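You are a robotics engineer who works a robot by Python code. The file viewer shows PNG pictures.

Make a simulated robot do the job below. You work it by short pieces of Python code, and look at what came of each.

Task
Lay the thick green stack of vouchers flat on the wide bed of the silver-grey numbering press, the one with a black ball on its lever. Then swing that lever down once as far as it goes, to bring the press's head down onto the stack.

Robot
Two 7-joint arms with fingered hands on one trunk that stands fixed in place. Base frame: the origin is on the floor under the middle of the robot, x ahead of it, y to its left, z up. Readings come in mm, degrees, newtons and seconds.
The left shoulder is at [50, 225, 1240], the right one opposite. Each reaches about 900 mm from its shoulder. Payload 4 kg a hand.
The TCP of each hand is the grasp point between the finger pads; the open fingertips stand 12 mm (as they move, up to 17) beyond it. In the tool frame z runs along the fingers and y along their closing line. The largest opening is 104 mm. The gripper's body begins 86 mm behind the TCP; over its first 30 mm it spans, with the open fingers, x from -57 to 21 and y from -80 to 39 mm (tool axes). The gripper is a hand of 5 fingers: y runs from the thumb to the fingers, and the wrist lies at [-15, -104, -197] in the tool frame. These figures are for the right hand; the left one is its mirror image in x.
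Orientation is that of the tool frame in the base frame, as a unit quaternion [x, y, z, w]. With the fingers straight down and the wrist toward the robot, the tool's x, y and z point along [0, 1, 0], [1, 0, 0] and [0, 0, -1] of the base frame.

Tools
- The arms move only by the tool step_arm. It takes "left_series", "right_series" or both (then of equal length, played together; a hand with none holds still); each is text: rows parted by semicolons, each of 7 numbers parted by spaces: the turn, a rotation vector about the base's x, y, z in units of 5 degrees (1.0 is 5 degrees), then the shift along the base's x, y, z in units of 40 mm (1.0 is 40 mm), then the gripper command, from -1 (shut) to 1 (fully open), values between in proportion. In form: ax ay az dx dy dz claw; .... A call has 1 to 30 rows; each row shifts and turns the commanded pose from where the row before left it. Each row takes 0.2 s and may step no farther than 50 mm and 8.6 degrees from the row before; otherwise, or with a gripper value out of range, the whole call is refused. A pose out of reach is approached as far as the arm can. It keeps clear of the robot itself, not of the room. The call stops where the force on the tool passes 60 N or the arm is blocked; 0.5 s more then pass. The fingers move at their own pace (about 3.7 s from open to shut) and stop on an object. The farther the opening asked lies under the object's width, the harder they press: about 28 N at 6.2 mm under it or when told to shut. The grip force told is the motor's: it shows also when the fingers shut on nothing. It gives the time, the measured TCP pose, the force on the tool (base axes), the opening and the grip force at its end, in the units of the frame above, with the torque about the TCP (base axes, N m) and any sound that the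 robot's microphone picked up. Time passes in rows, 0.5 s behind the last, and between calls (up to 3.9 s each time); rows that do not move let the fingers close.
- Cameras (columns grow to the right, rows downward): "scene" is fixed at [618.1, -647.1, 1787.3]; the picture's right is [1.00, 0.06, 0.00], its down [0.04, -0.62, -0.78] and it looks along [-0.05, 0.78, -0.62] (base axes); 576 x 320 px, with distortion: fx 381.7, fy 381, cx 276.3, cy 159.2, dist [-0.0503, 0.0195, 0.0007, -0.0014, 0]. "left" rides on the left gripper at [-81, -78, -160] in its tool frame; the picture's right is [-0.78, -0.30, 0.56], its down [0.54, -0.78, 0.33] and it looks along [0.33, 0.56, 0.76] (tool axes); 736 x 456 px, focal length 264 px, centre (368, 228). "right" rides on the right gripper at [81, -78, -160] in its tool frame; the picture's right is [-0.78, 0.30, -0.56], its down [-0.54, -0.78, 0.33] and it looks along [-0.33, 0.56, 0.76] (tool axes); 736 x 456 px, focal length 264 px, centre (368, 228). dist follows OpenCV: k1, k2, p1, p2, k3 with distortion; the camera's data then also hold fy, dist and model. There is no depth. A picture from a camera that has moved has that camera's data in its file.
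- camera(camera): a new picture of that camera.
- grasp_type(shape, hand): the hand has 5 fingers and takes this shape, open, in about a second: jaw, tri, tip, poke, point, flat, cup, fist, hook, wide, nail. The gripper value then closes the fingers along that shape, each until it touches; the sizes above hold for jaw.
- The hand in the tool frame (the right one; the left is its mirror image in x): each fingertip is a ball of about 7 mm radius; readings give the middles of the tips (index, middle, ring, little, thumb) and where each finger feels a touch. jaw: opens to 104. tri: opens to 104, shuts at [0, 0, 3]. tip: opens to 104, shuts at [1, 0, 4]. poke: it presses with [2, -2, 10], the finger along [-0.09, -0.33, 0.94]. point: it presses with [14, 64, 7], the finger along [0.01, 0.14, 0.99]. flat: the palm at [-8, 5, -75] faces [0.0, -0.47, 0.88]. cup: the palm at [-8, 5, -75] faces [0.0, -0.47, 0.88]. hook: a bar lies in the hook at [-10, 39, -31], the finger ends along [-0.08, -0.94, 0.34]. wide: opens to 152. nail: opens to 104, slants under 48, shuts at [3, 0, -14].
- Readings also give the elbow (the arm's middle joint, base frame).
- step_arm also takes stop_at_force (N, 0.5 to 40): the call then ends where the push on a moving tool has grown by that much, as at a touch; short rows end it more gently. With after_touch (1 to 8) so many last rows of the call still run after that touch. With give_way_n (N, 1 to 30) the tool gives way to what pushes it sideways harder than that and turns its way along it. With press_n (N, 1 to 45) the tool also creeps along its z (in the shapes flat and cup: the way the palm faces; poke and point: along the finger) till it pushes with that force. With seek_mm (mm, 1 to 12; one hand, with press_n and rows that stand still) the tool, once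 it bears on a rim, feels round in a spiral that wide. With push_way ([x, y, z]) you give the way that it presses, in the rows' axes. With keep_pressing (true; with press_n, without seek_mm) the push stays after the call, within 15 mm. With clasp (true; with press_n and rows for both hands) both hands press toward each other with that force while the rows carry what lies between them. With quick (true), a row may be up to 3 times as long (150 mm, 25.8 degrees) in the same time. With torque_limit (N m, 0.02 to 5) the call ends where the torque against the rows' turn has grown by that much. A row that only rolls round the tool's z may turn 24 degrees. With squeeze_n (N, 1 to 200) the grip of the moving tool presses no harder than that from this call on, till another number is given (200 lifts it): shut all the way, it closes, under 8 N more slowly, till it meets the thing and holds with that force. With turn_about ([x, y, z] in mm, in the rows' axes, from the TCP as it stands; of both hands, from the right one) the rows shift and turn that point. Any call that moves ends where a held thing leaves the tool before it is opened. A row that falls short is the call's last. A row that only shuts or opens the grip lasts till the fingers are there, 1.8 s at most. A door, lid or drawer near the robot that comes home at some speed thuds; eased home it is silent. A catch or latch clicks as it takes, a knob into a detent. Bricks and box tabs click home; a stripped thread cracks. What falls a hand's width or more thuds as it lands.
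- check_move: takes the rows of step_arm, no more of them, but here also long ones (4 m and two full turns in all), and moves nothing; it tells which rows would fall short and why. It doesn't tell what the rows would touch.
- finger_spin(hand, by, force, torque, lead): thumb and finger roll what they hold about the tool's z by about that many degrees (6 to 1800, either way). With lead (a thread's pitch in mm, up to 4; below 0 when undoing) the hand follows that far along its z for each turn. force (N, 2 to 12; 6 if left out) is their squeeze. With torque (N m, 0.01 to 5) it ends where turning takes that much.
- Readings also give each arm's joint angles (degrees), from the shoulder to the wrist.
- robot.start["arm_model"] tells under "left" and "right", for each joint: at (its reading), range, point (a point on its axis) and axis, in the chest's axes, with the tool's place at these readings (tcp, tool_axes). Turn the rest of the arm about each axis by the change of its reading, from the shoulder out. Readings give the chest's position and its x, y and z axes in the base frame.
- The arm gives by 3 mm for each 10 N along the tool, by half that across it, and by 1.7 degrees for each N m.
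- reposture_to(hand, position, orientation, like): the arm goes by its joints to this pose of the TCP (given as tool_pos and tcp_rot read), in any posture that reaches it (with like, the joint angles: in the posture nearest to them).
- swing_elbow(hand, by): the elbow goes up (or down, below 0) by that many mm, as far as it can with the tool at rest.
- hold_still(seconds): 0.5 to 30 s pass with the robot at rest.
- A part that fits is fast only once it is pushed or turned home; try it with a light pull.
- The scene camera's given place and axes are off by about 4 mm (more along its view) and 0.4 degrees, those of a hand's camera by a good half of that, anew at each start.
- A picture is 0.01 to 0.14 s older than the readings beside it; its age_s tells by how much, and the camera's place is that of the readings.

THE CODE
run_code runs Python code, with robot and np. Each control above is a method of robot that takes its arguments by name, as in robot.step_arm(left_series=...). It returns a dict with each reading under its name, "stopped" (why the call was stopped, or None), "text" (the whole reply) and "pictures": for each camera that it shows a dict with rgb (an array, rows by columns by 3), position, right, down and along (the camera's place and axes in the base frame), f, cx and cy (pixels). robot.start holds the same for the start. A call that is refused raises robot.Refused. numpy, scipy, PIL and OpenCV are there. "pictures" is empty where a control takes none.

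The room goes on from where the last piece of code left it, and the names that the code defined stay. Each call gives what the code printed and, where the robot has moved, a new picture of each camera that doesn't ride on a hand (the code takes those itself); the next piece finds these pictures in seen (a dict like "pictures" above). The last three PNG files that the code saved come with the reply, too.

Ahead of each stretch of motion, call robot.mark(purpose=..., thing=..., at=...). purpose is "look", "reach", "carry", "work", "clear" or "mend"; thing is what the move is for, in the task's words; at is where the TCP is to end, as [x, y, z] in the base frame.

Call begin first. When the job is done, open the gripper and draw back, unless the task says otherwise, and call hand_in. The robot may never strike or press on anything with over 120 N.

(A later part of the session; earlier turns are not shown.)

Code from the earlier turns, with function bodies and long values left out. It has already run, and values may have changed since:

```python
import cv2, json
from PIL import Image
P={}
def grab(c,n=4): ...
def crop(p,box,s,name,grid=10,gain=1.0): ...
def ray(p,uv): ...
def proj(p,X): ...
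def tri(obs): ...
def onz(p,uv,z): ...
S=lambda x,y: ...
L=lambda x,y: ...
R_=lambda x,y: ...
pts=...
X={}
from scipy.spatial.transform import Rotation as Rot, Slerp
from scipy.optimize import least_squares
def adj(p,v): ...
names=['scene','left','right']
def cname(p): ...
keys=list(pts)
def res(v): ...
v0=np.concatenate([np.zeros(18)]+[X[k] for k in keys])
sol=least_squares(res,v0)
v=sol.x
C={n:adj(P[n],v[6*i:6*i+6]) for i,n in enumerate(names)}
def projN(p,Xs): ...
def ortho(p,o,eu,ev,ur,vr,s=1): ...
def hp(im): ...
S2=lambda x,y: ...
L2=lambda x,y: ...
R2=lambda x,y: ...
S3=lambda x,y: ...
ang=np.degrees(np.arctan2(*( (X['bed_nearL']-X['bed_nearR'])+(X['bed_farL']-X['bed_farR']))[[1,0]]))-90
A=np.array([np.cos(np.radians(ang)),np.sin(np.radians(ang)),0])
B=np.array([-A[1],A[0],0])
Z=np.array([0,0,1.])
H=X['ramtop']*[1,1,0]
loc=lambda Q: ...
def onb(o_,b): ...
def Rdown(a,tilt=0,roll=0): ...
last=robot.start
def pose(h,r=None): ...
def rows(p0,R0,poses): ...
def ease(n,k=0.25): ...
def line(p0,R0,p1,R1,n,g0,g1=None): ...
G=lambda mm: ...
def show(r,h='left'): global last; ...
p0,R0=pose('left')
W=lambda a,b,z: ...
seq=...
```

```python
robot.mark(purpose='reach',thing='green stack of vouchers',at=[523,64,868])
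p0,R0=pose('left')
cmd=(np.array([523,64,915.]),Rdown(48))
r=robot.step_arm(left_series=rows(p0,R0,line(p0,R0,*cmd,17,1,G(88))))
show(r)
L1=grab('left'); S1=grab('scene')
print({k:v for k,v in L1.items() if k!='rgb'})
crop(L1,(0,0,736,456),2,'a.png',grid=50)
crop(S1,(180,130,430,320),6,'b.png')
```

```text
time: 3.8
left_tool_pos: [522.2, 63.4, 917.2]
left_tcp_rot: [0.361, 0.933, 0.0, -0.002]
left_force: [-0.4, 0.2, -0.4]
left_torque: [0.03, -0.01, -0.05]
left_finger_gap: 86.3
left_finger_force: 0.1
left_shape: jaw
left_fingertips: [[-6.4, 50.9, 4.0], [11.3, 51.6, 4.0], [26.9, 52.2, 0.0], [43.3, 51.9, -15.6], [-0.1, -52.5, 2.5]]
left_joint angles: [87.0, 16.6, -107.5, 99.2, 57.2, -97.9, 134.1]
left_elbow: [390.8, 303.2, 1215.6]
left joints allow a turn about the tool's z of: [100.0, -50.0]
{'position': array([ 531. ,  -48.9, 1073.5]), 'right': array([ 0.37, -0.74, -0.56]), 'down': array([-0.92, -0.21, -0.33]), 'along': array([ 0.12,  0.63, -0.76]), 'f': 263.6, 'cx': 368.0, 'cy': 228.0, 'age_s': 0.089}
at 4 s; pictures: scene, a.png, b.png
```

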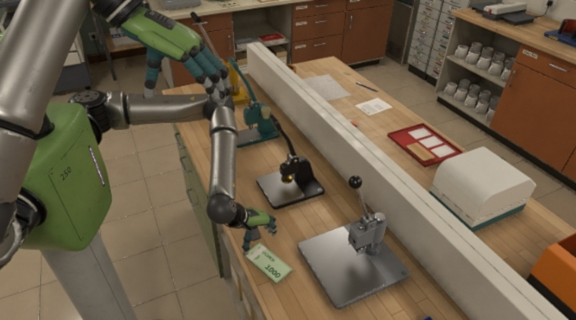

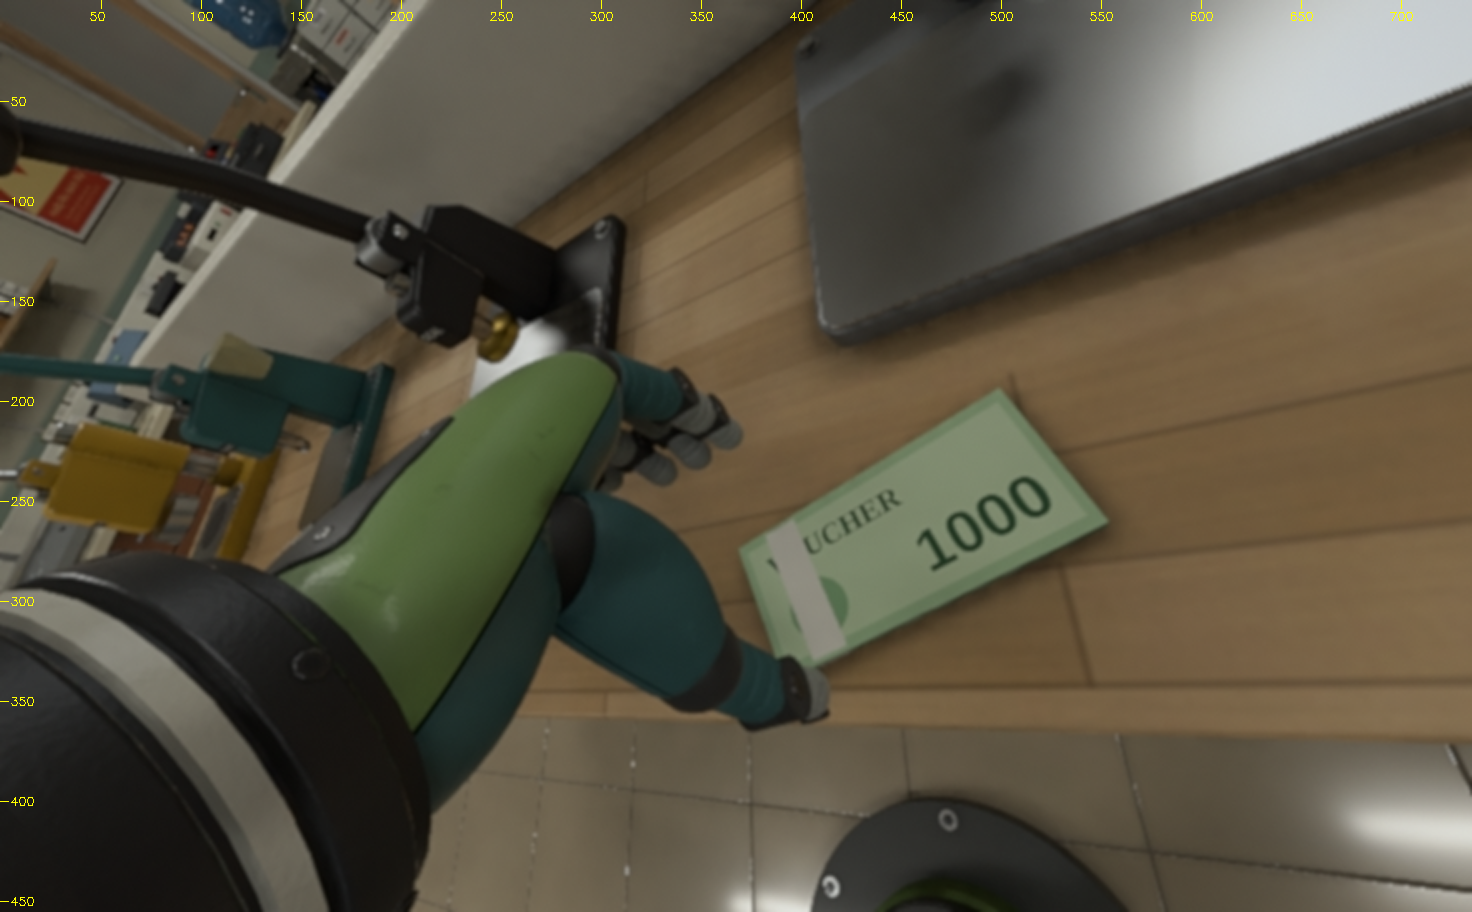

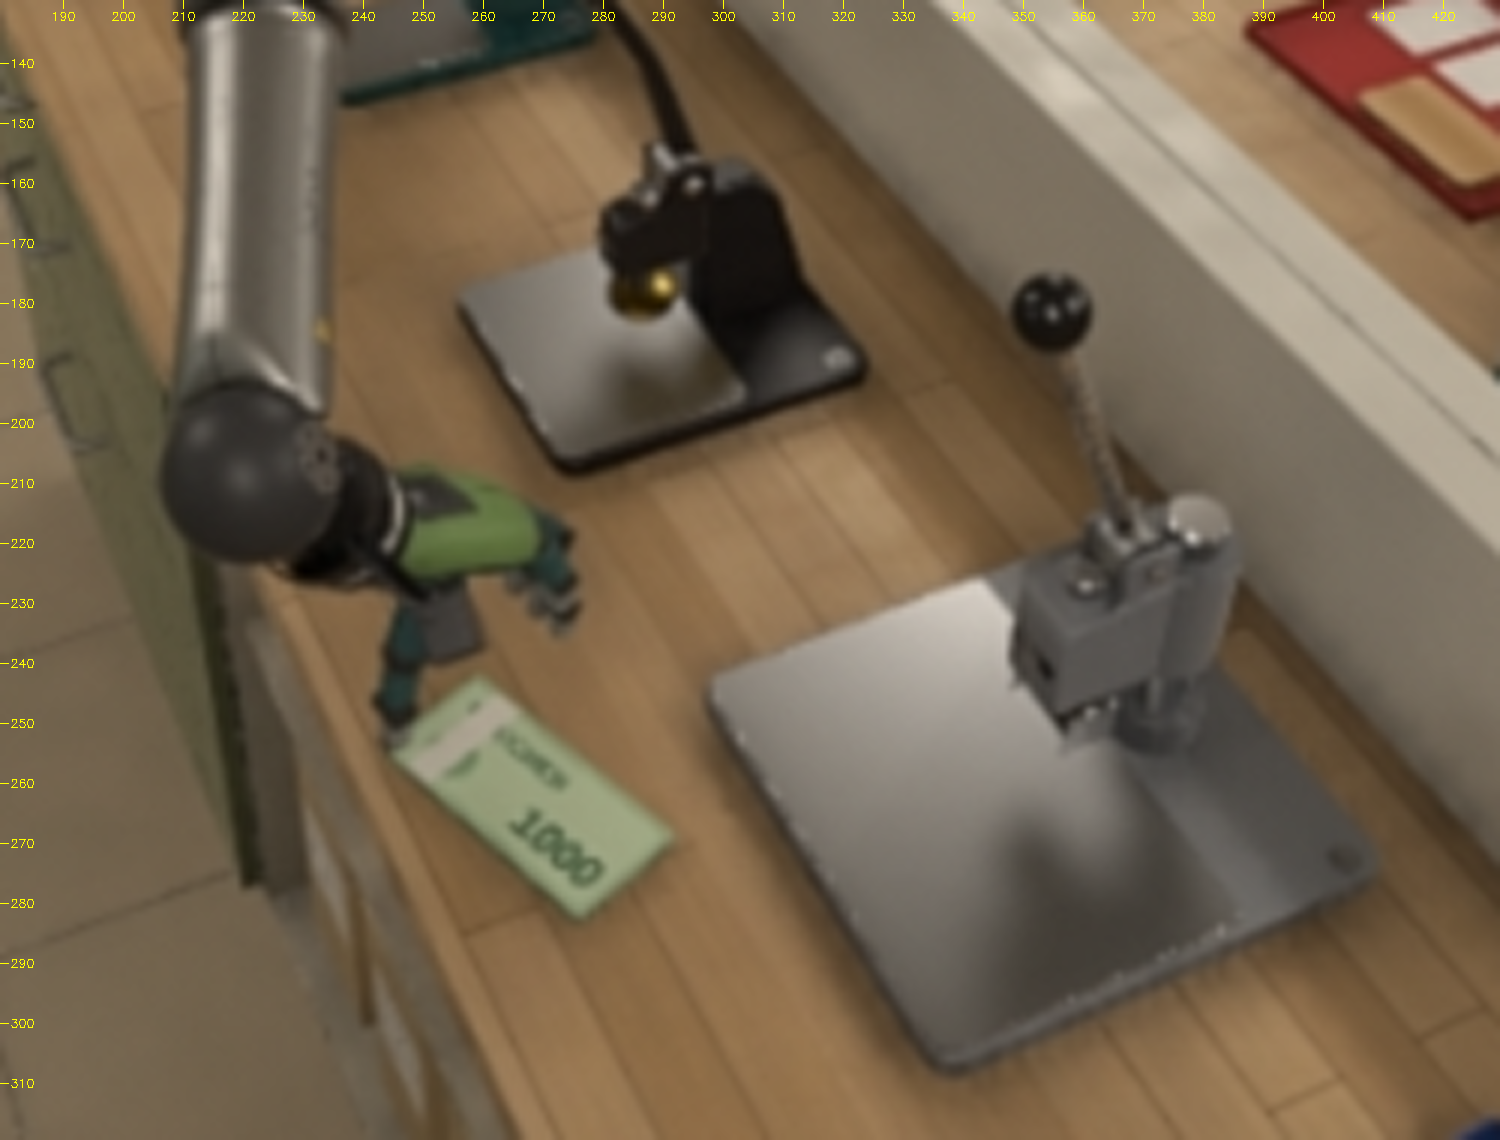

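```python
crop(L1,(355,180,565,370),7,'a.png',gain=1.2)
crop(L1,(380,0,560,185),7,'b.png',gain=1.3)
R1=grab('right')
crop(R1,(60,150,330,360),5,'c.png')
```

```text
at 4 s; pictures: a.png, b.png, c.png
```

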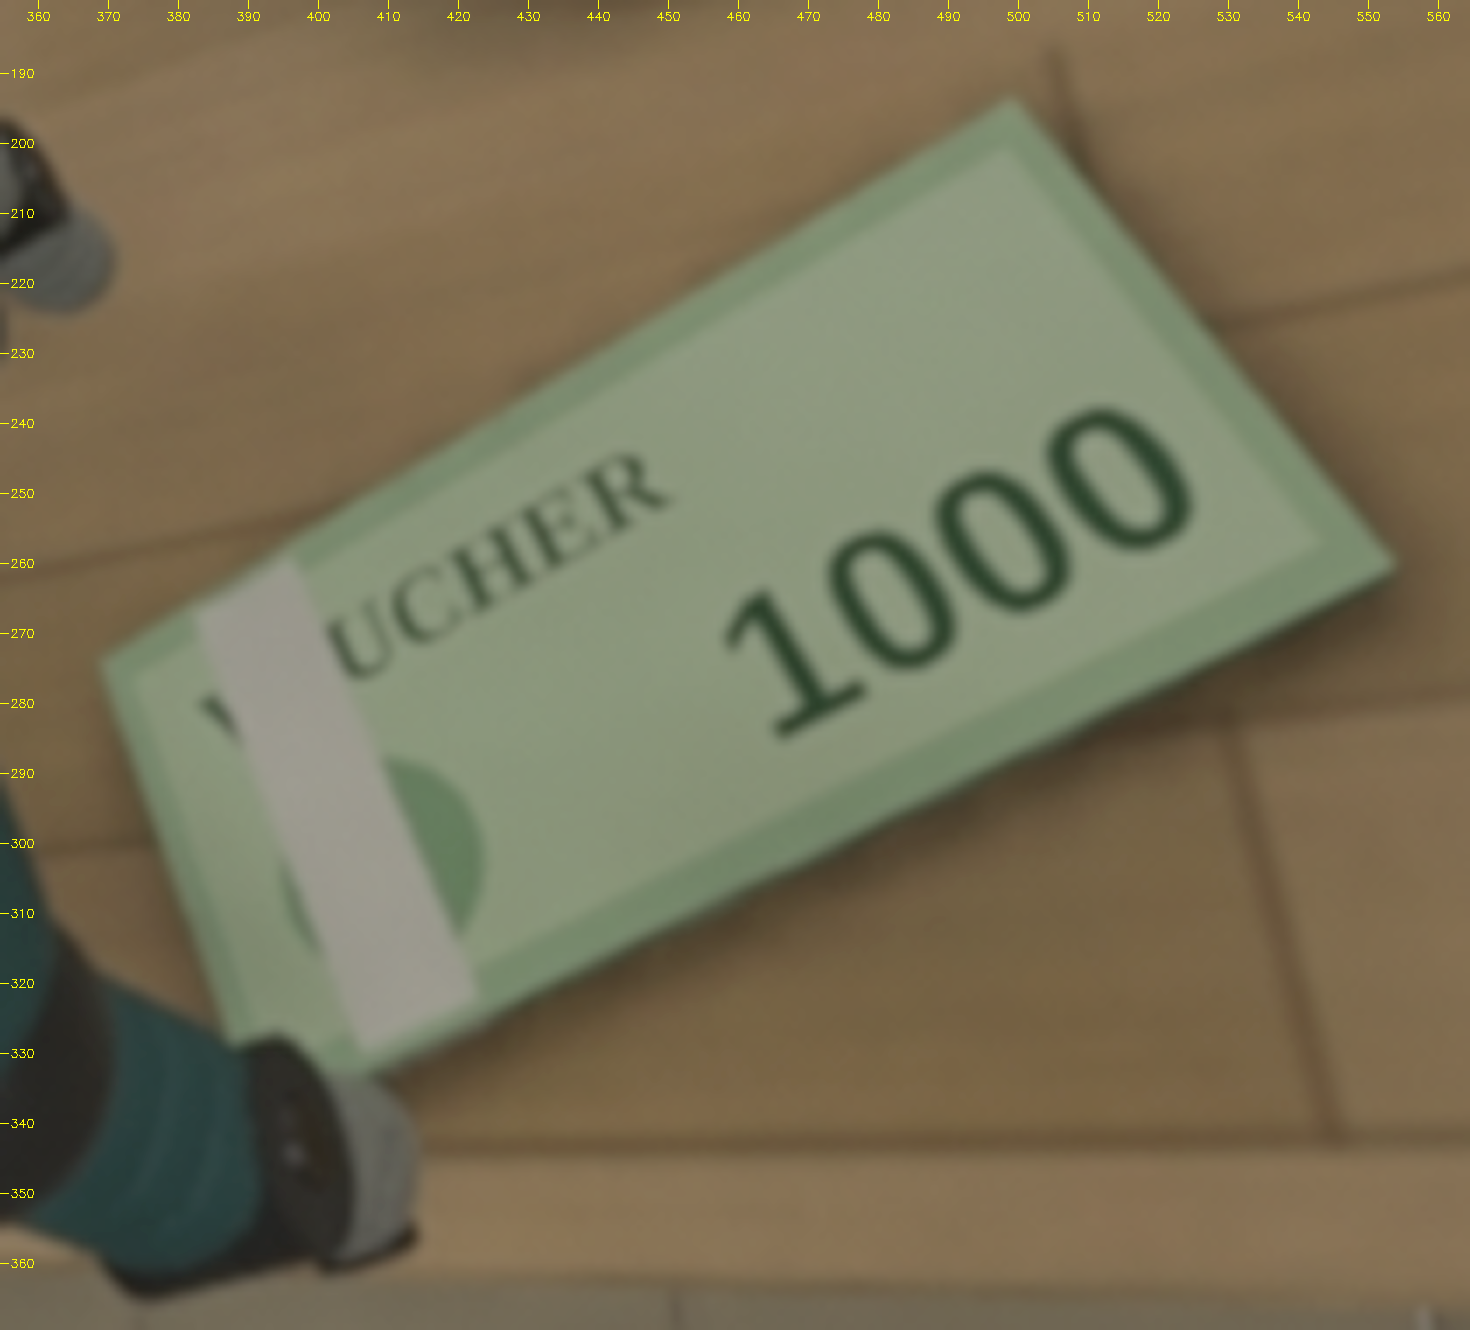

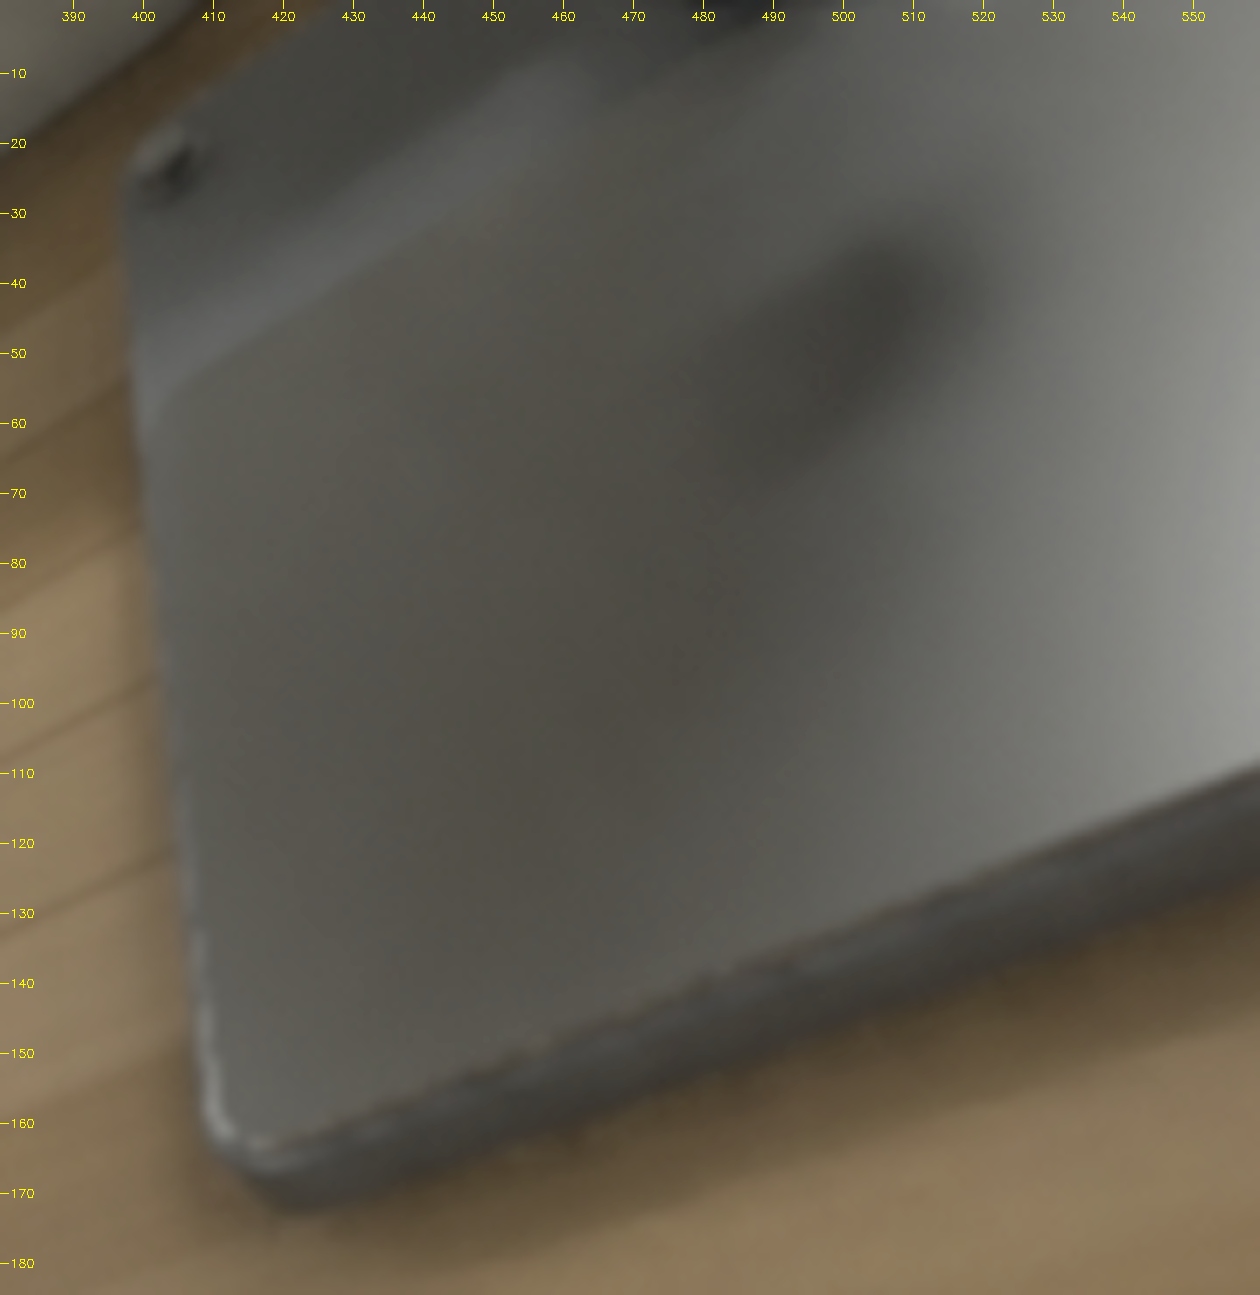

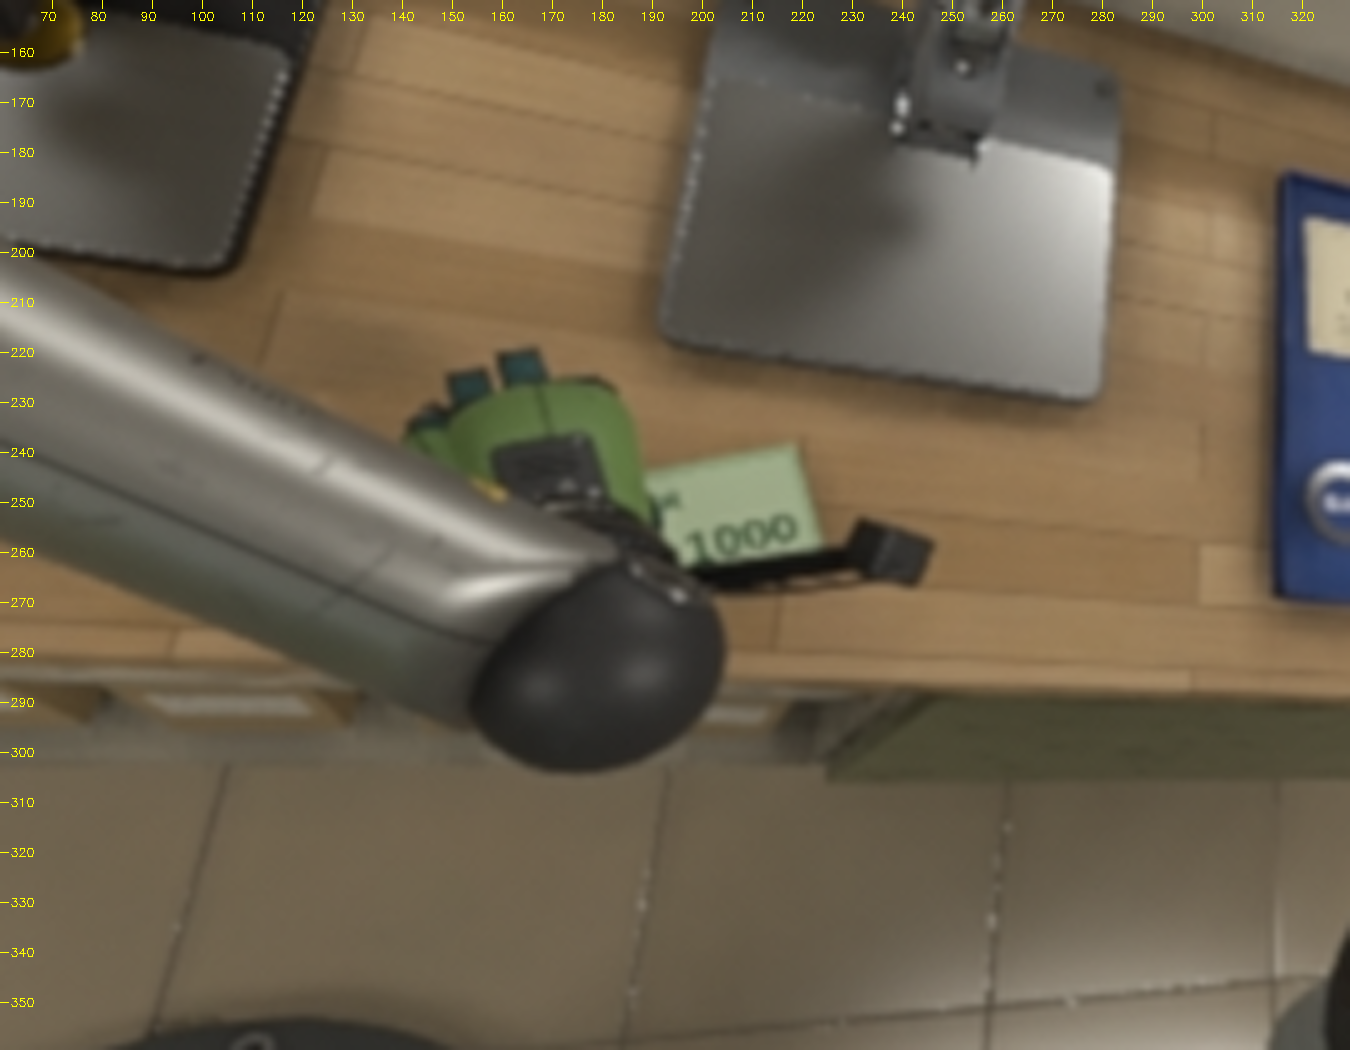

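```python
V={'S':(P['scene'],'scene'),'L0':(P['left'],'left'),'R0':(P['right'],'right'),'L1':(L1,'left')}
vn={'scene':'S','left':'L0','right':'R0'}
OBS={}
for k in ['ball','s_bandfar','s_bandnear','s_numfar','s_numnear','screwR','ramtop','coltop','leverbase']:
    OBS[k]=[(vn[cname(p)],uv,0.4 if (k.startswith('s_') or k in('ball','screwR')) else 1.0) for p,uv in pts[k]]
l1=lambda x,y,w=0.4:('L1',(355+x/7-.5,180+y/7-.5),w)
OBS['s_bandfar'].append(l1(96,660)); OBS['s_numfar'].append(l1(1013,93)); OBS['s_numnear'].append(l1(1399,566))
OBS['joint']=[('S',S3(345,918)[1],.5),('R0',R2(562,1283)[1],.7),l1(1338,1140)]
OBS['joint'][1]=('R0',(60+776/5-.5,150+655/5-.5),.7)
OBS['joint2']=[('S',S3(570,832)[1],.5),('R0',R2(575,1165)[1],.7),l1(1229,712)]
OBS['screwL']=[('R0',R2(520,236)[1],.5),('L0',L(98,637)[1],.7),('L1',(380+168/7-.5,165/7-.5),1.5)]
pL,RL=pose('left')
KNOWN=[(pL+RL.apply([-6.2,51,3.7]),'L1',l1(62,260)[1],1.0),(pL+RL.apply([11,51.5,4]),'L1',(695/2-.5,453/2-.5),1.0),(pL+RL.apply([27.4,52,0]),'L1',(661/2-.5,470/2-.5),1.0)]
def adjc(p,m,e):
    M=np.stack([p['right'],p['down'],p['along']],1)
    return adj(p,np.concatenate([M@m[:3]+e[:3],M@m[3:]+e[3:]]))
def bundle():
    ks=list(OBS); vs=list(V); nv=len(vs)
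    def cams(v): return {n:adjc(V[n][0],v[6*names.index(V[n][1]):][:6],v[18+6*i:][:6]) for i,n in enumerate(vs)}
    def res(v):
        Cc=cams(v); r=[]
        for j,k in enumerate(ks):
            for n,uv,w in OBS[k]: r+=list((proj(Cc[n],v[18+6*nv+3*j:][:3])-uv)/w)
        for Xk,n,uv,w in KNOWN: r+=list((proj(Cc[n],Xk)-uv)/w)
        r+=list(v[0:3]/0.35)+list(v[3:6]/4)+list(v[6:9]/0.25)+list(v[9:12]/2.5)+list(v[12:15]/0.25)+list(v[15:18]/2.5)
        for i in range(nv): r+=list(v[18+6*i:][:3]/0.12)+list(v[21+6*i:][:3]/0.7)
        return np.array(r)
    v0=np.concatenate([np.zeros(18+6*nv)]+[tri([(V[n][0],uv) for n,uv,w in OBS[k]])[0] for k in ks])
    sol=least_squares(res,v0); v=sol.x; Cc=cams(v)
    print(v[:18].reshape(3,6),sol.cost)
    for j,k in enumerate(ks):
        X[k]=v[18+6*nv+3*j:][:3]; print(k,X[k],loc(X[k]),[np.round(proj(Cc[n],X[k])-uv,1).tolist() for n,uv,w in OBS[k]])
    print([np.round(proj(Cc[n],Xk)-uv,1).tolist() for Xk,n,uv,w in KNOWN])
    return Cc,v[:18].reshape(3,6)
CC,MM=bundle()
d=X['s_numfar']-X['s_bandfar']; print(np.linalg.norm(d),np.degrees(np.arctan2(d[1],d[0])))
d=X['s_numfar']-X['s_numnear']; print(np.linalg.norm(d),np.degrees(np.arctan2(d[1],d[0])))
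```

```text
[[ 0.06 -0.14  0.06 -0.4  -1.29 -0.69]
 [-0.3   0.07 -0.01 -3.77  2.23  1.1 ]
 [-0.16  0.16  0.04  2.24  2.7   0.8 ]] 14.638022345709672
ball [ 761.57   41.52 1181.58] [ -45.78   -0.92 1181.58] [[0.0, -0.2], [-0.1, 0.1], [0.2, 0.2]]
s_bandfar [516.93 112.92 854.3 ] [-228.09  177.17  854.3 ] [[-0.1, -0.2], [-0.0, 0.1], [0.1, 0.0], [0.1, -0.1]]
s_bandnear [471.46  62.99 854.84] [-291.69  154.49  854.84] [[-0.2, -0.0], [-0.1, -0.2], [-0.0, 0.1]]
s_numfar [621.74  18.49 854.46] [-180.01   44.53  854.46] [[0.4, 0.3], [0.3, 0.3], [-0.1, 0.5], [-0.1, -0.2]]
s_numnear [576.49 -31.23 856.5 ] [-243.33   21.95  856.5 ] [[-0.4, 0.1], [-0.1, 0.0], [0.0, -0.2], [0.0, -0.0]]
screwR [936.21  13.81 867.68] [  95.3  -107.51  867.68] [[-0.2, 0.1], [-0.1, 0.0], [0.2, -0.0]]
ramtop [800.81  64.16 996.12] [ -0.5    0.61 996.12] [[-0.6, 0.4], [-0.4, -0.2], [0.2, -0.2]]
coltop [ 853.91   89.38 1016.43] [  58.22   -2.11 1016.43] [[0.2, -0.1], [0.1, 0.1]]
leverbase [ 815.01   70.11 1030.73] [  14.82   -0.82 1030.73] [[-0.3, 0.2], [-0.4, -0.6], [-0.3, 0.4]]
joint [522.41 -39.33 849.98] [-294.87   40.23  849.98] [[-0.1, 0.1], [-0.3, -0.5], [0.0, 0.0]]
joint2 [558.49 -20.64 849.67] [-254.23   39.76  849.67] [[0.8, -0.2], [0.3, -0.1], [-0.0, 0.1]]
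screwL [835.63 199.27 867.72] [ 93.78 103.46 867.72] [[-0.2, -0.5], [0.9, -0.7], [-0.0, 1.1]]
[[-0.5, -0.7], [0.2, 0.7], [-0.1, 0.5]]
141.081885928292 -42.01989187318113
67.2564228566415 47.69087621573089
at 4 s; pictures: none, as the robot has not moved
```

```python
ey=np.array([np.cos(np.radians(47.9)),np.sin(np.radians(47.9)),0]); ex=np.array([ey[1],-ey[0],0])
sc=(X['s_bandfar']+X['s_numnear'])/2; print(sc)
ims=[ortho(CC[n],(sc[0],sc[1],856),ex,-ey,(-85,85),(-45,45),6) for n in['L1','S','R0','L0']]
Image.fromarray(np.vstack([np.hstack(ims[:2]),np.hstack(ims[2:])])).save('a.png')
im=ims[0].astype(float)
for u in (-48,0,50):
    c=int((u+85)*6); pr=im[:,c-15:c+15].mean(1)
    print(u); print([(round(45-i/6,1),*pr[i].round().astype(int).tolist()) for i in list(range(54,102,4))+list(range(426,496,4))])
```

```text
[546.71  40.85 855.4 ]
-48
[(36.0, 102, 82, 55), (35.3, 101, 82, 55), (34.7, 100, 81, 55), (34.0, 98, 82, 56), (33.3, 97, 85, 59), (32.7, 98, 91, 66), (32.0, 102, 100, 76), (31.3, 110, 112, 90), (30.7, 120, 122, 103), (30.0, 129, 131, 114), (29.3, 136, 137, 122), (28.7, 139, 139, 126), (-26.0, 141, 138, 127), (-26.7, 141, 139, 127), (-27.3, 141, 139, 127), (-28.0, 141, 139, 128), (-28.7, 141, 139, 128), (-29.3, 142, 140, 128), (-30.0, 141, 141, 127), (-30.7, 136, 138, 123), (-31.3, 127, 133, 114), (-32.0, 115, 126, 104), (-32.7, 104, 116, 93), (-33.3, 91, 100, 78), (-34.0, 77, 81, 63), (-34.7, 68, 65, 50), (-35.3, 63, 55, 40), (-36.0, 62, 52, 35), (-36.7, 64, 52, 35), (-37.3, 67, 55, 37)]
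0
[(36.0, 106, 86, 59), (35.3, 105, 85, 58), (34.7, 104, 84, 58), (34.0, 102, 85, 59), (33.3, 100, 89, 62), (32.7, 102, 97, 69), (32.0, 105, 107, 79), (31.3, 107, 115, 87), (30.7, 106, 119, 90), (30.0, 105, 121, 91), (29.3, 104, 121, 92), (28.7, 105, 121, 92), (-26.0, 118, 129, 101), (-26.7, 118, 129, 102), (-27.3, 117, 129, 101), (-28.0, 112, 125, 97), (-28.7, 104, 120, 91), (-29.3, 100, 116, 88), (-30.0, 99, 116, 87), (-30.7, 98, 116, 87), (-31.3, 99, 116, 87), (-32.0, 100, 116, 88), (-32.7, 96, 110, 84), (-33.3, 81, 92, 68), (-34.0, 65, 69, 49), (-34.7, 59, 56, 38), (-35.3, 61, 53, 35), (-36.0, 66, 54, 35), (-36.7, 69, 55, 36), (-37.3, 71, 58, 37)]
50
[(36.0, 109, 87, 58), (35.3, 107, 86, 58), (34.7, 104, 84, 57), (34.0, 100, 84, 57), (33.3, 99, 88, 60), (32.7, 102, 98, 70), (32.0, 108, 112, 83), (31.3, 111, 122, 92), (30.7, 111, 126, 96), (30.0, 110, 127, 97), (29.3, 109, 127, 96), (28.7, 109, 127, 96), (-26.0, 126, 138, 110), (-26.7, 126, 138, 110), (-27.3, 126, 138, 110), (-28.0, 121, 134, 105), (-28.7, 112, 128, 98), (-29.3, 108, 125, 95), (-30.0, 107, 125, 94), (-30.7, 107, 125, 95), (-31.3, 107, 125, 95), (-32.0, 108, 125, 95), (-32.7, 105, 122, 93), (-33.3, 89, 101, 77), (-34.0, 63, 68, 48), (-34.7, 51, 49, 32), (-35.3, 55, 47, 31), (-36.0, 60, 48, 31), (-36.7, 62, 50, 32), (-37.3, 64, 52, 33)]
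at 4 s; pictures: none, as the robot has not moved
```

View /workdir/runs/start0/a.png

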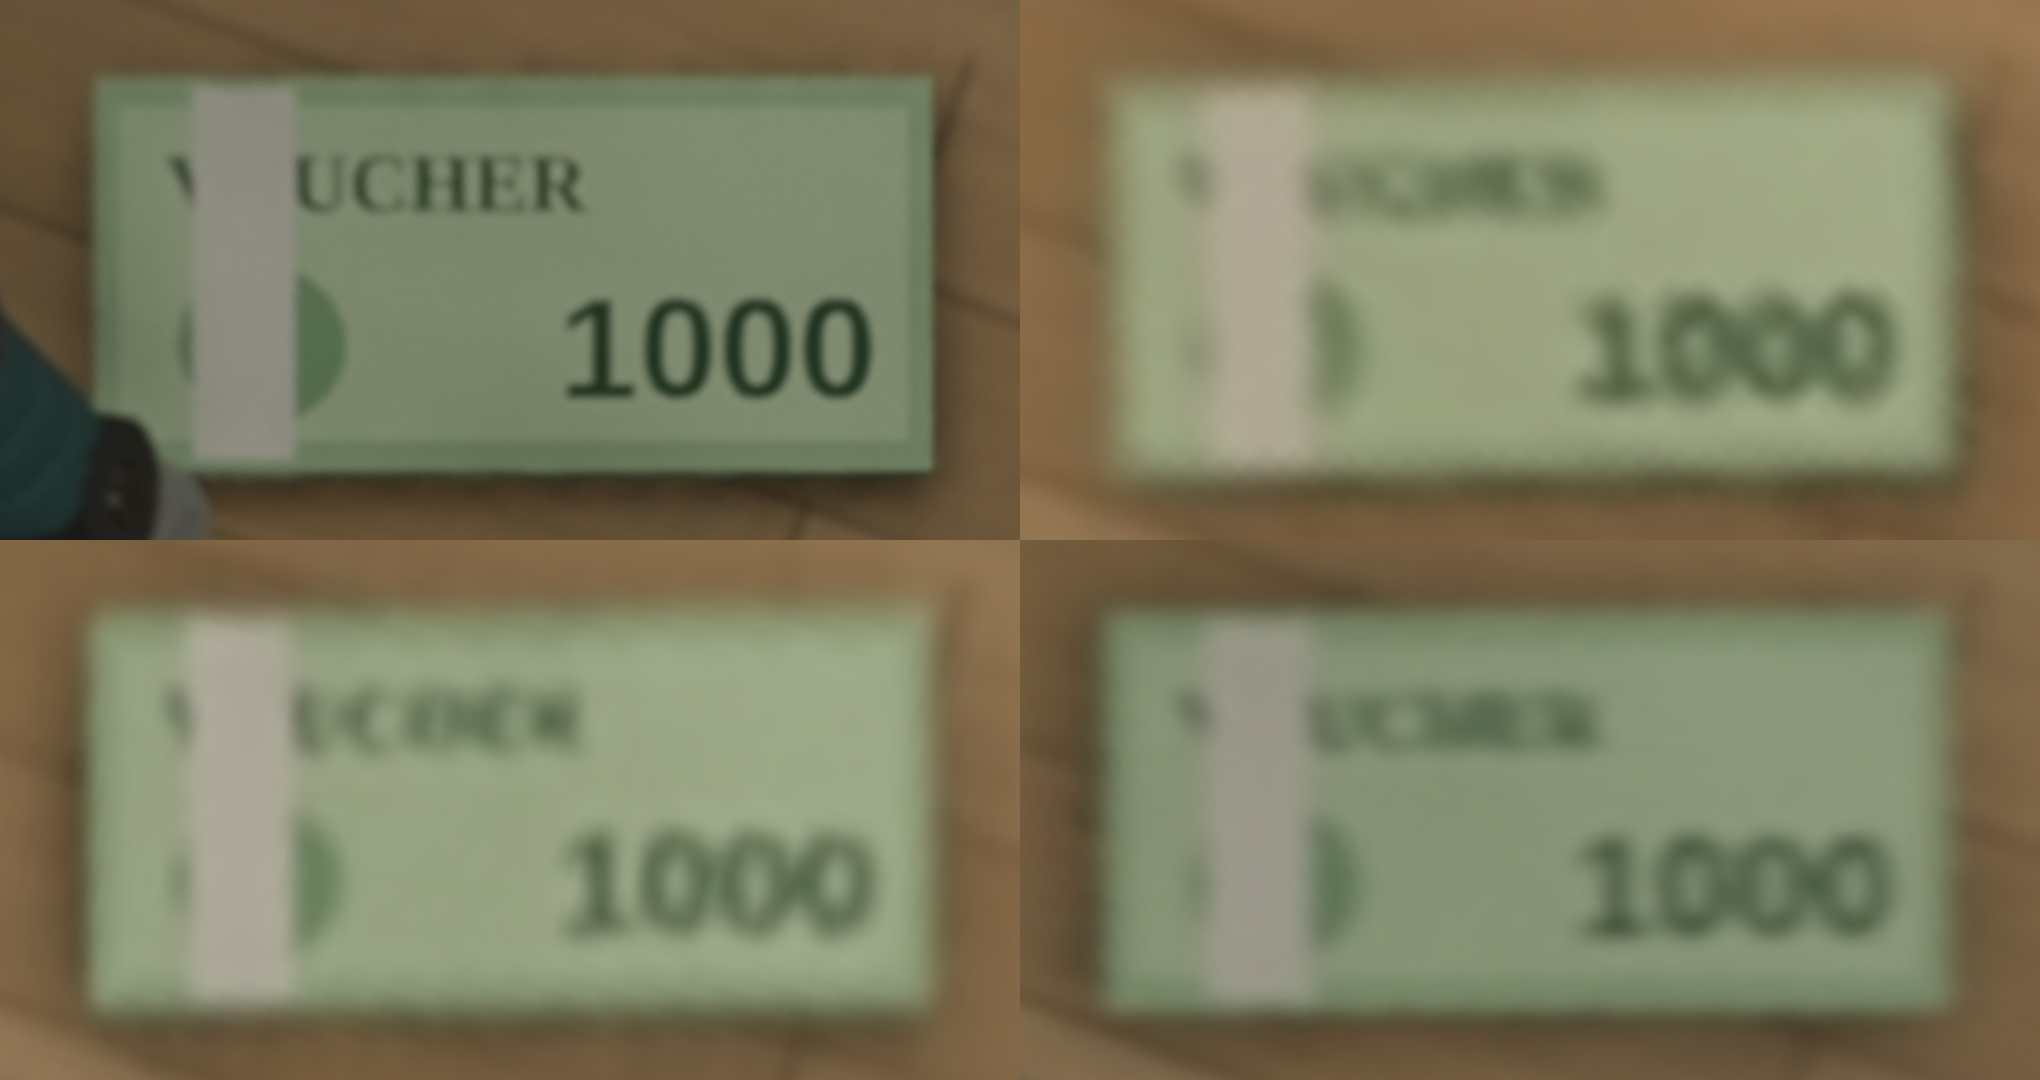

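```python
sc=sc+0.6*ex-0.4*ey
gp=(sc-38*ex)*[1,1,0]
robot.mark(purpose='reach',thing='green stack of vouchers',at=[float(gp[0]),float(gp[1]),861])
r=robot.grasp_type(shape='tri',hand='left'); show(r)
p0,R0=pose('left')
Rg=Rdown(47.9,0.3)
r=robot.step_arm(left_series=rows(p0,R0,line(p0,R0,gp+871*Z,Rg,5,G(82))))
show(r)
L2_=grab('left',2)
crop(L2_,(300,150,620,400),4,'a.png',gain=1.3)
```

```text
time: 4.7
left_tool_pos: [522.0, 63.4, 917.5]
left_tcp_rot: [0.361, 0.933, 0.0, -0.002]
left_force: [0.3, 0.1, 0.8]
left_torque: [-0.02, 0.01, -0.05]
left_finger_gap: 103.8
left_finger_force: 0.0
left_shape: tri
left_fingertips: [[-9.7, 59.4, 2.7], [9.3, 58.7, 3.7], [25.0, -8.0, -50.8], [37.0, -9.2, -57.3], [-0.4, -59.7, 1.9]]
left_joint angles: [87.0, 16.6, -107.5, 99.3, 57.2, -97.9, 134.1]
left_elbow: [390.8, 303.2, 1215.6]
time: 6.2
left_tool_pos: [520.2, 66.1, 869.6]
left_tcp_rot: [0.359, 0.933, 0.0, 0.002]
left_force: [-0.9, -0.4, -0.8]
left_torque: [-0.05, -0.01, -0.03]
left_finger_gap: 81.1
left_finger_force: 0.1
left_shape: tri
left_fingertips: [[-9.0, 48.4, 4.1], [9.4, 48.1, 3.9], [24.9, -6.7, -55.2], [37.1, -8.6, -61.3], [-1.0, -49.5, 3.7]]
left_joint angles: [82.9, 15.6, -110.7, 96.8, 53.2, -94.9, 136.4]
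left_elbow: [388.3, 301.1, 1192.4]
left joints allow a turn about the tool's z of: [100.0, -60.0]
at 6 s; pictures: scene, a.png
```

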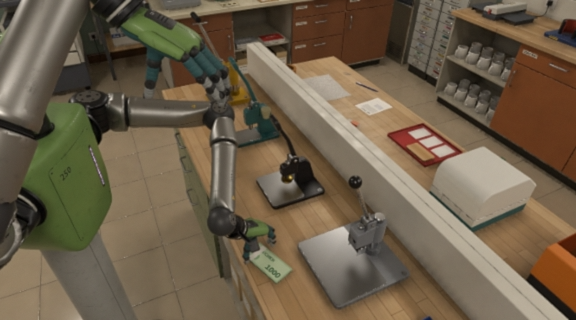

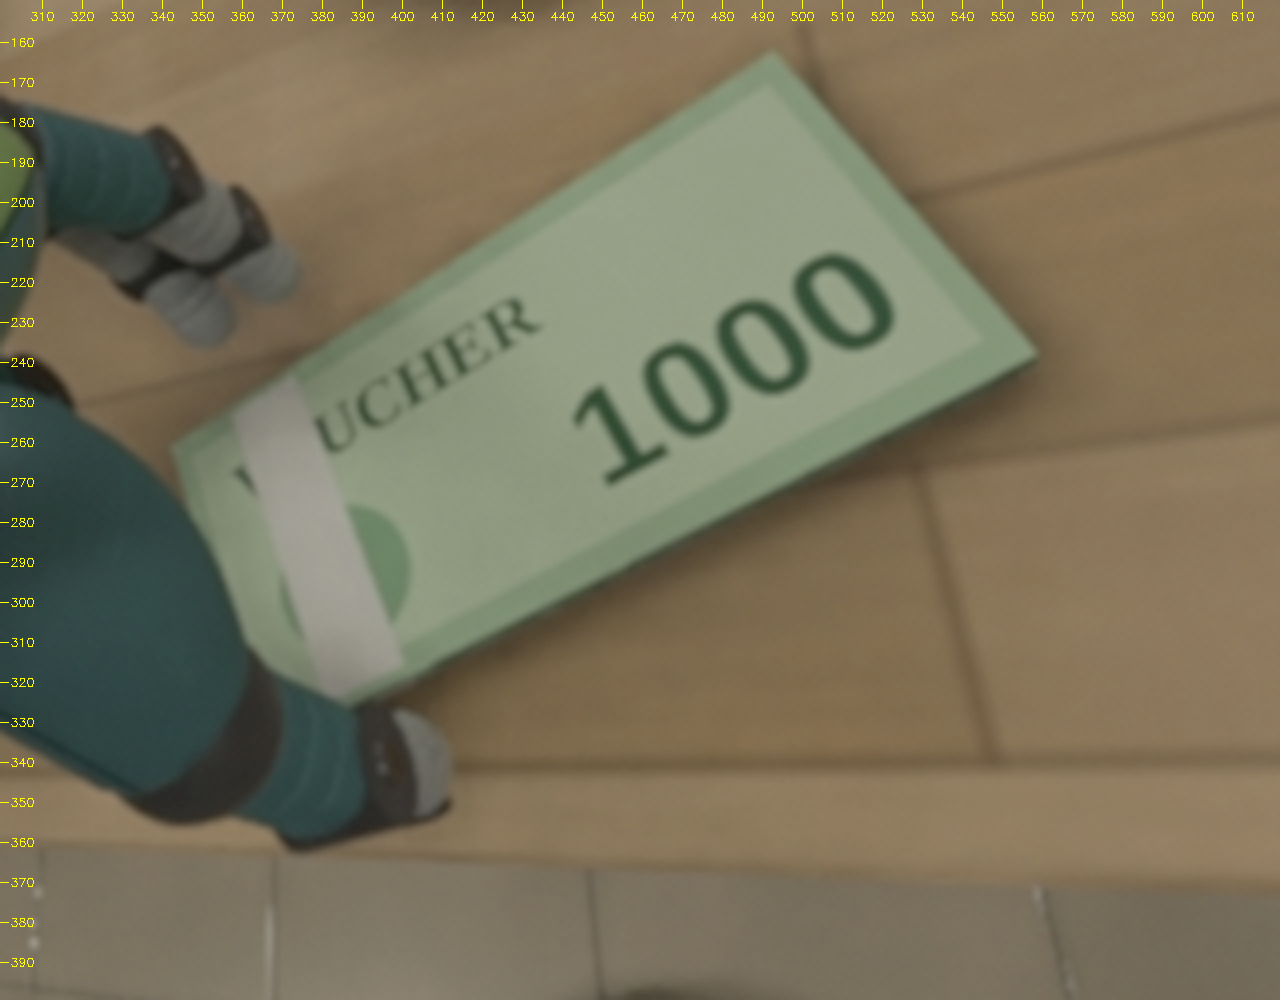

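```python
r=robot.step_arm(left_series='; '.join(['0 0 0 -0.004 0 -0.05 %.4f'%G(82)]*7),stop_at_force=2.5)
show(r); print(r['stopped'])
```

```text
time: 8.0
left_tool_pos: [518.9, 66.8, 863.6]
left_tcp_rot: [0.359, 0.933, 0.001, 0.002]
left_force: [0.6, -0.1, 1.1]
left_torque: [0.02, -0.03, 0.02]
left_finger_gap: 81.1
left_finger_force: 0.1
left_shape: tri
left_fingertips: [[-9.0, 48.4, 4.1], [9.4, 48.1, 3.9], [24.9, -6.7, -55.2], [37.1, -8.6, -61.3], [-1.0, -49.5, 3.7]]
left_touch: [-, [12.7, 48.8, 11.7], -, -, -]
left_joint angles: [82.0, 15.3, -111.0, 96.1, 52.3, -94.5, 136.6]
left_elbow: [388.6, 302.2, 1185.3]
left joints allow a turn about the tool's z of: [110.0, -60.0]
stopped in row 7 (left hand): the force on the tool changed by as much as was asked; the commanded pose now lies on the row's line, as far along as the tool got
stopped in row 7 (left hand): the force on the tool changed by as much as was asked; the commanded pose now lies on the row's line, as far along as the tool got
at 8 s; pictures: scene
```

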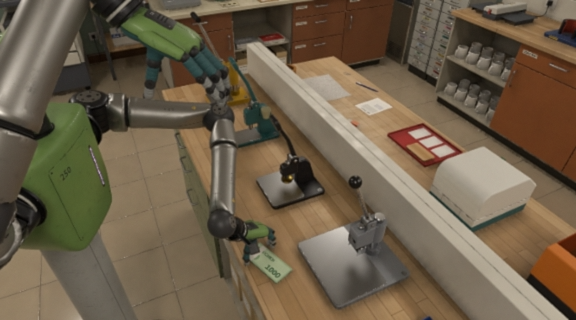

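```python
r=robot.step_arm(left_series='; '.join(['0 0 0 0 0 0 %.4f'%G(82)]*2+['0 0 0 0 0 0 -1']*3),press_n=3,squeeze_n=10)
show(r); print(r['stopped'])
L3=grab('left',2)
crop(L3,(300,150,620,400),4,'a.png',gain=1.3)
```

```text
time: 10.4
left_tool_pos: [518.7, 66.8, 863.8]
left_tcp_rot: [0.358, 0.934, 0.001, 0.001]
left_force: [0.9, 0.3, 3.5]
left_mean force: [0.41, 0.09, 2.62]
left_torque: [0.01, 0.0, 0.03]
left_finger_gap: 61.3
left_finger_force: 5.2
left_shape: tri
left_fingertips: [[-10.2, 36.8, 4.5], [9.4, 37.4, 4.2], [24.7, -7.3, -60.4], [35.8, -7.9, -67.2], [-0.2, -37.8, 3.3]]
left_touch: [[-9.6, 33.6, 5.9], [8.6, 33.0, 6.7], -, -, [-0.3, -33.0, 6.0]]
left_joint angles: [81.9, 15.4, -110.8, 96.2, 52.3, -94.6, 136.6]
left_elbow: [391.0, 298.3, 1184.8]
left joints allow a turn about the tool's z of: [110.0, -60.0]
None
at 10 s; pictures: scene, a.png
```

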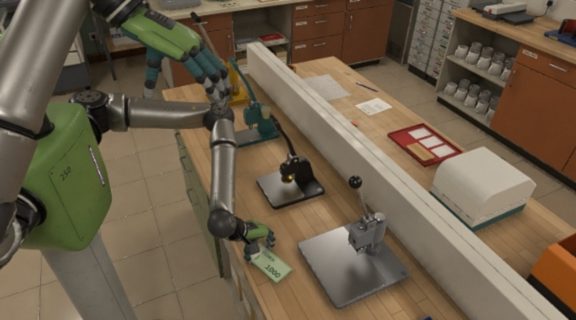

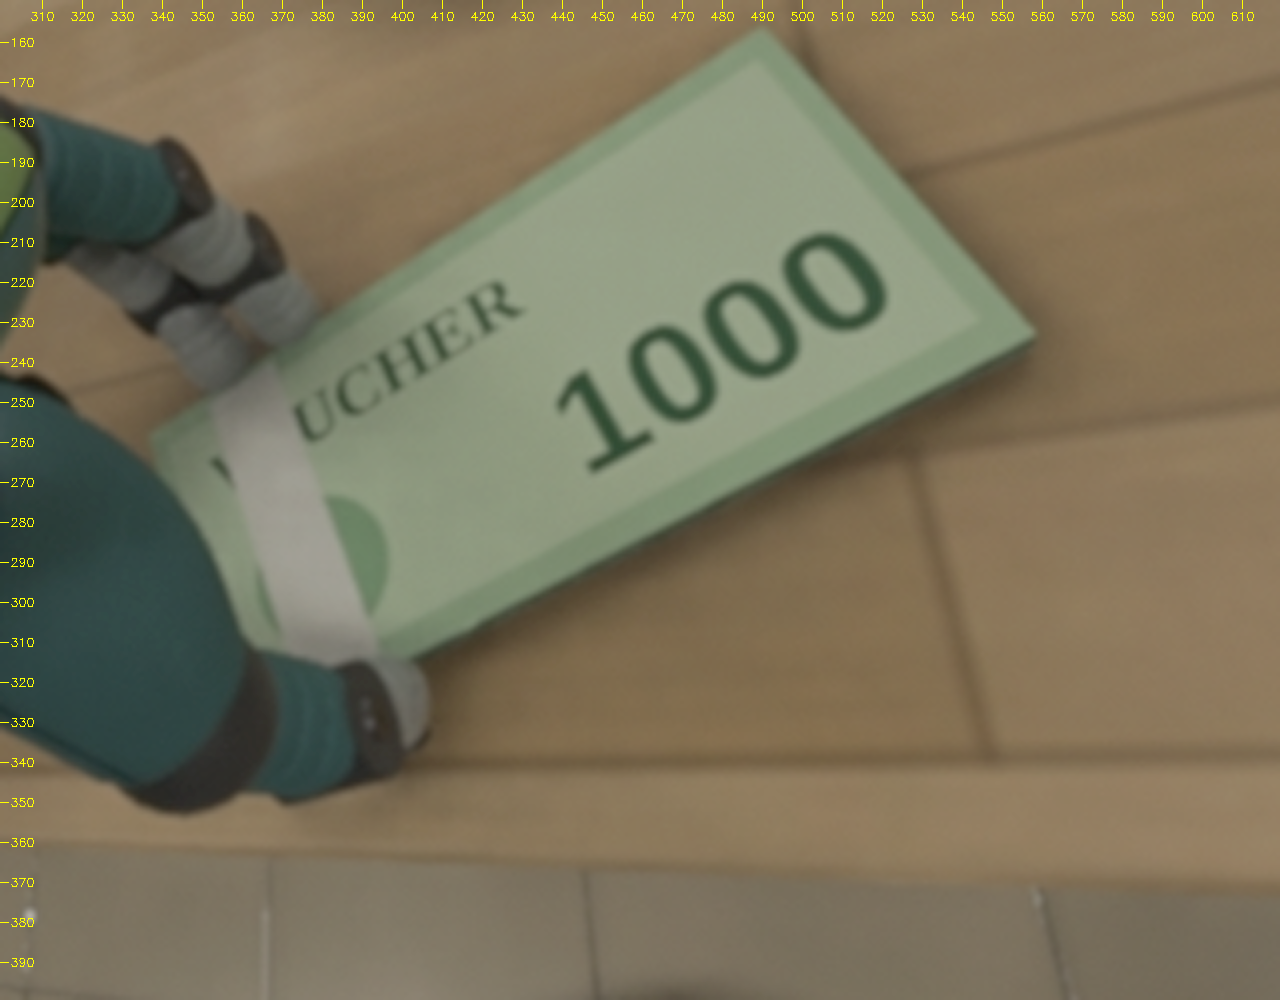

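```python
robot.mark(purpose='carry',thing='green stack of vouchers',at=[float(t) for t in W(-5,58,880)])
p0,R0=pose('left')
r=robot.step_arm(left_series=rows(p0,R0,[(p0+Z*d,R0,-1) for d in (3,8,15,23,29,32)]))
show(r); print(r['stopped'])
L4=grab('left',2); S4=grab('scene')
crop(L4,(300,0,736,400),3,'a.png',gain=1.3,grid=20)
crop(S4,(180,130,430,320),6,'b.png')
```

```text
time: 11.5
left_tool_pos: [519.7, 66.2, 881.6]
left_tcp_rot: [0.358, 0.934, 0.0, 0.002]
left_force: [-1.5, -0.1, 0.5]
left_torque: [0.0, -0.02, 0.0]
left_finger_gap: 38.2
left_finger_force: 0.2
left_shape: tri
left_fingertips: [[-8.5, 26.6, 4.1], [9.4, 27.9, 4.3], [24.5, -6.8, -56.6], [35.3, -8.0, -62.6], [-0.8, -25.4, 2.9]]
left_joint angles: [83.5, 16.3, -109.3, 97.9, 53.6, -96.2, 135.8]
left_elbow: [386.5, 307.0, 1194.5]
left joints allow a turn about the tool's z of: [100.0, -50.0]
stopped in row 4 (left hand): the held thing left the tool; the commanded pose is now the measured one
stopped in row 4 (left hand): the held thing left the tool; the commanded pose is now the measured one
at 13 s; pictures: scene, a.png, b.png
```

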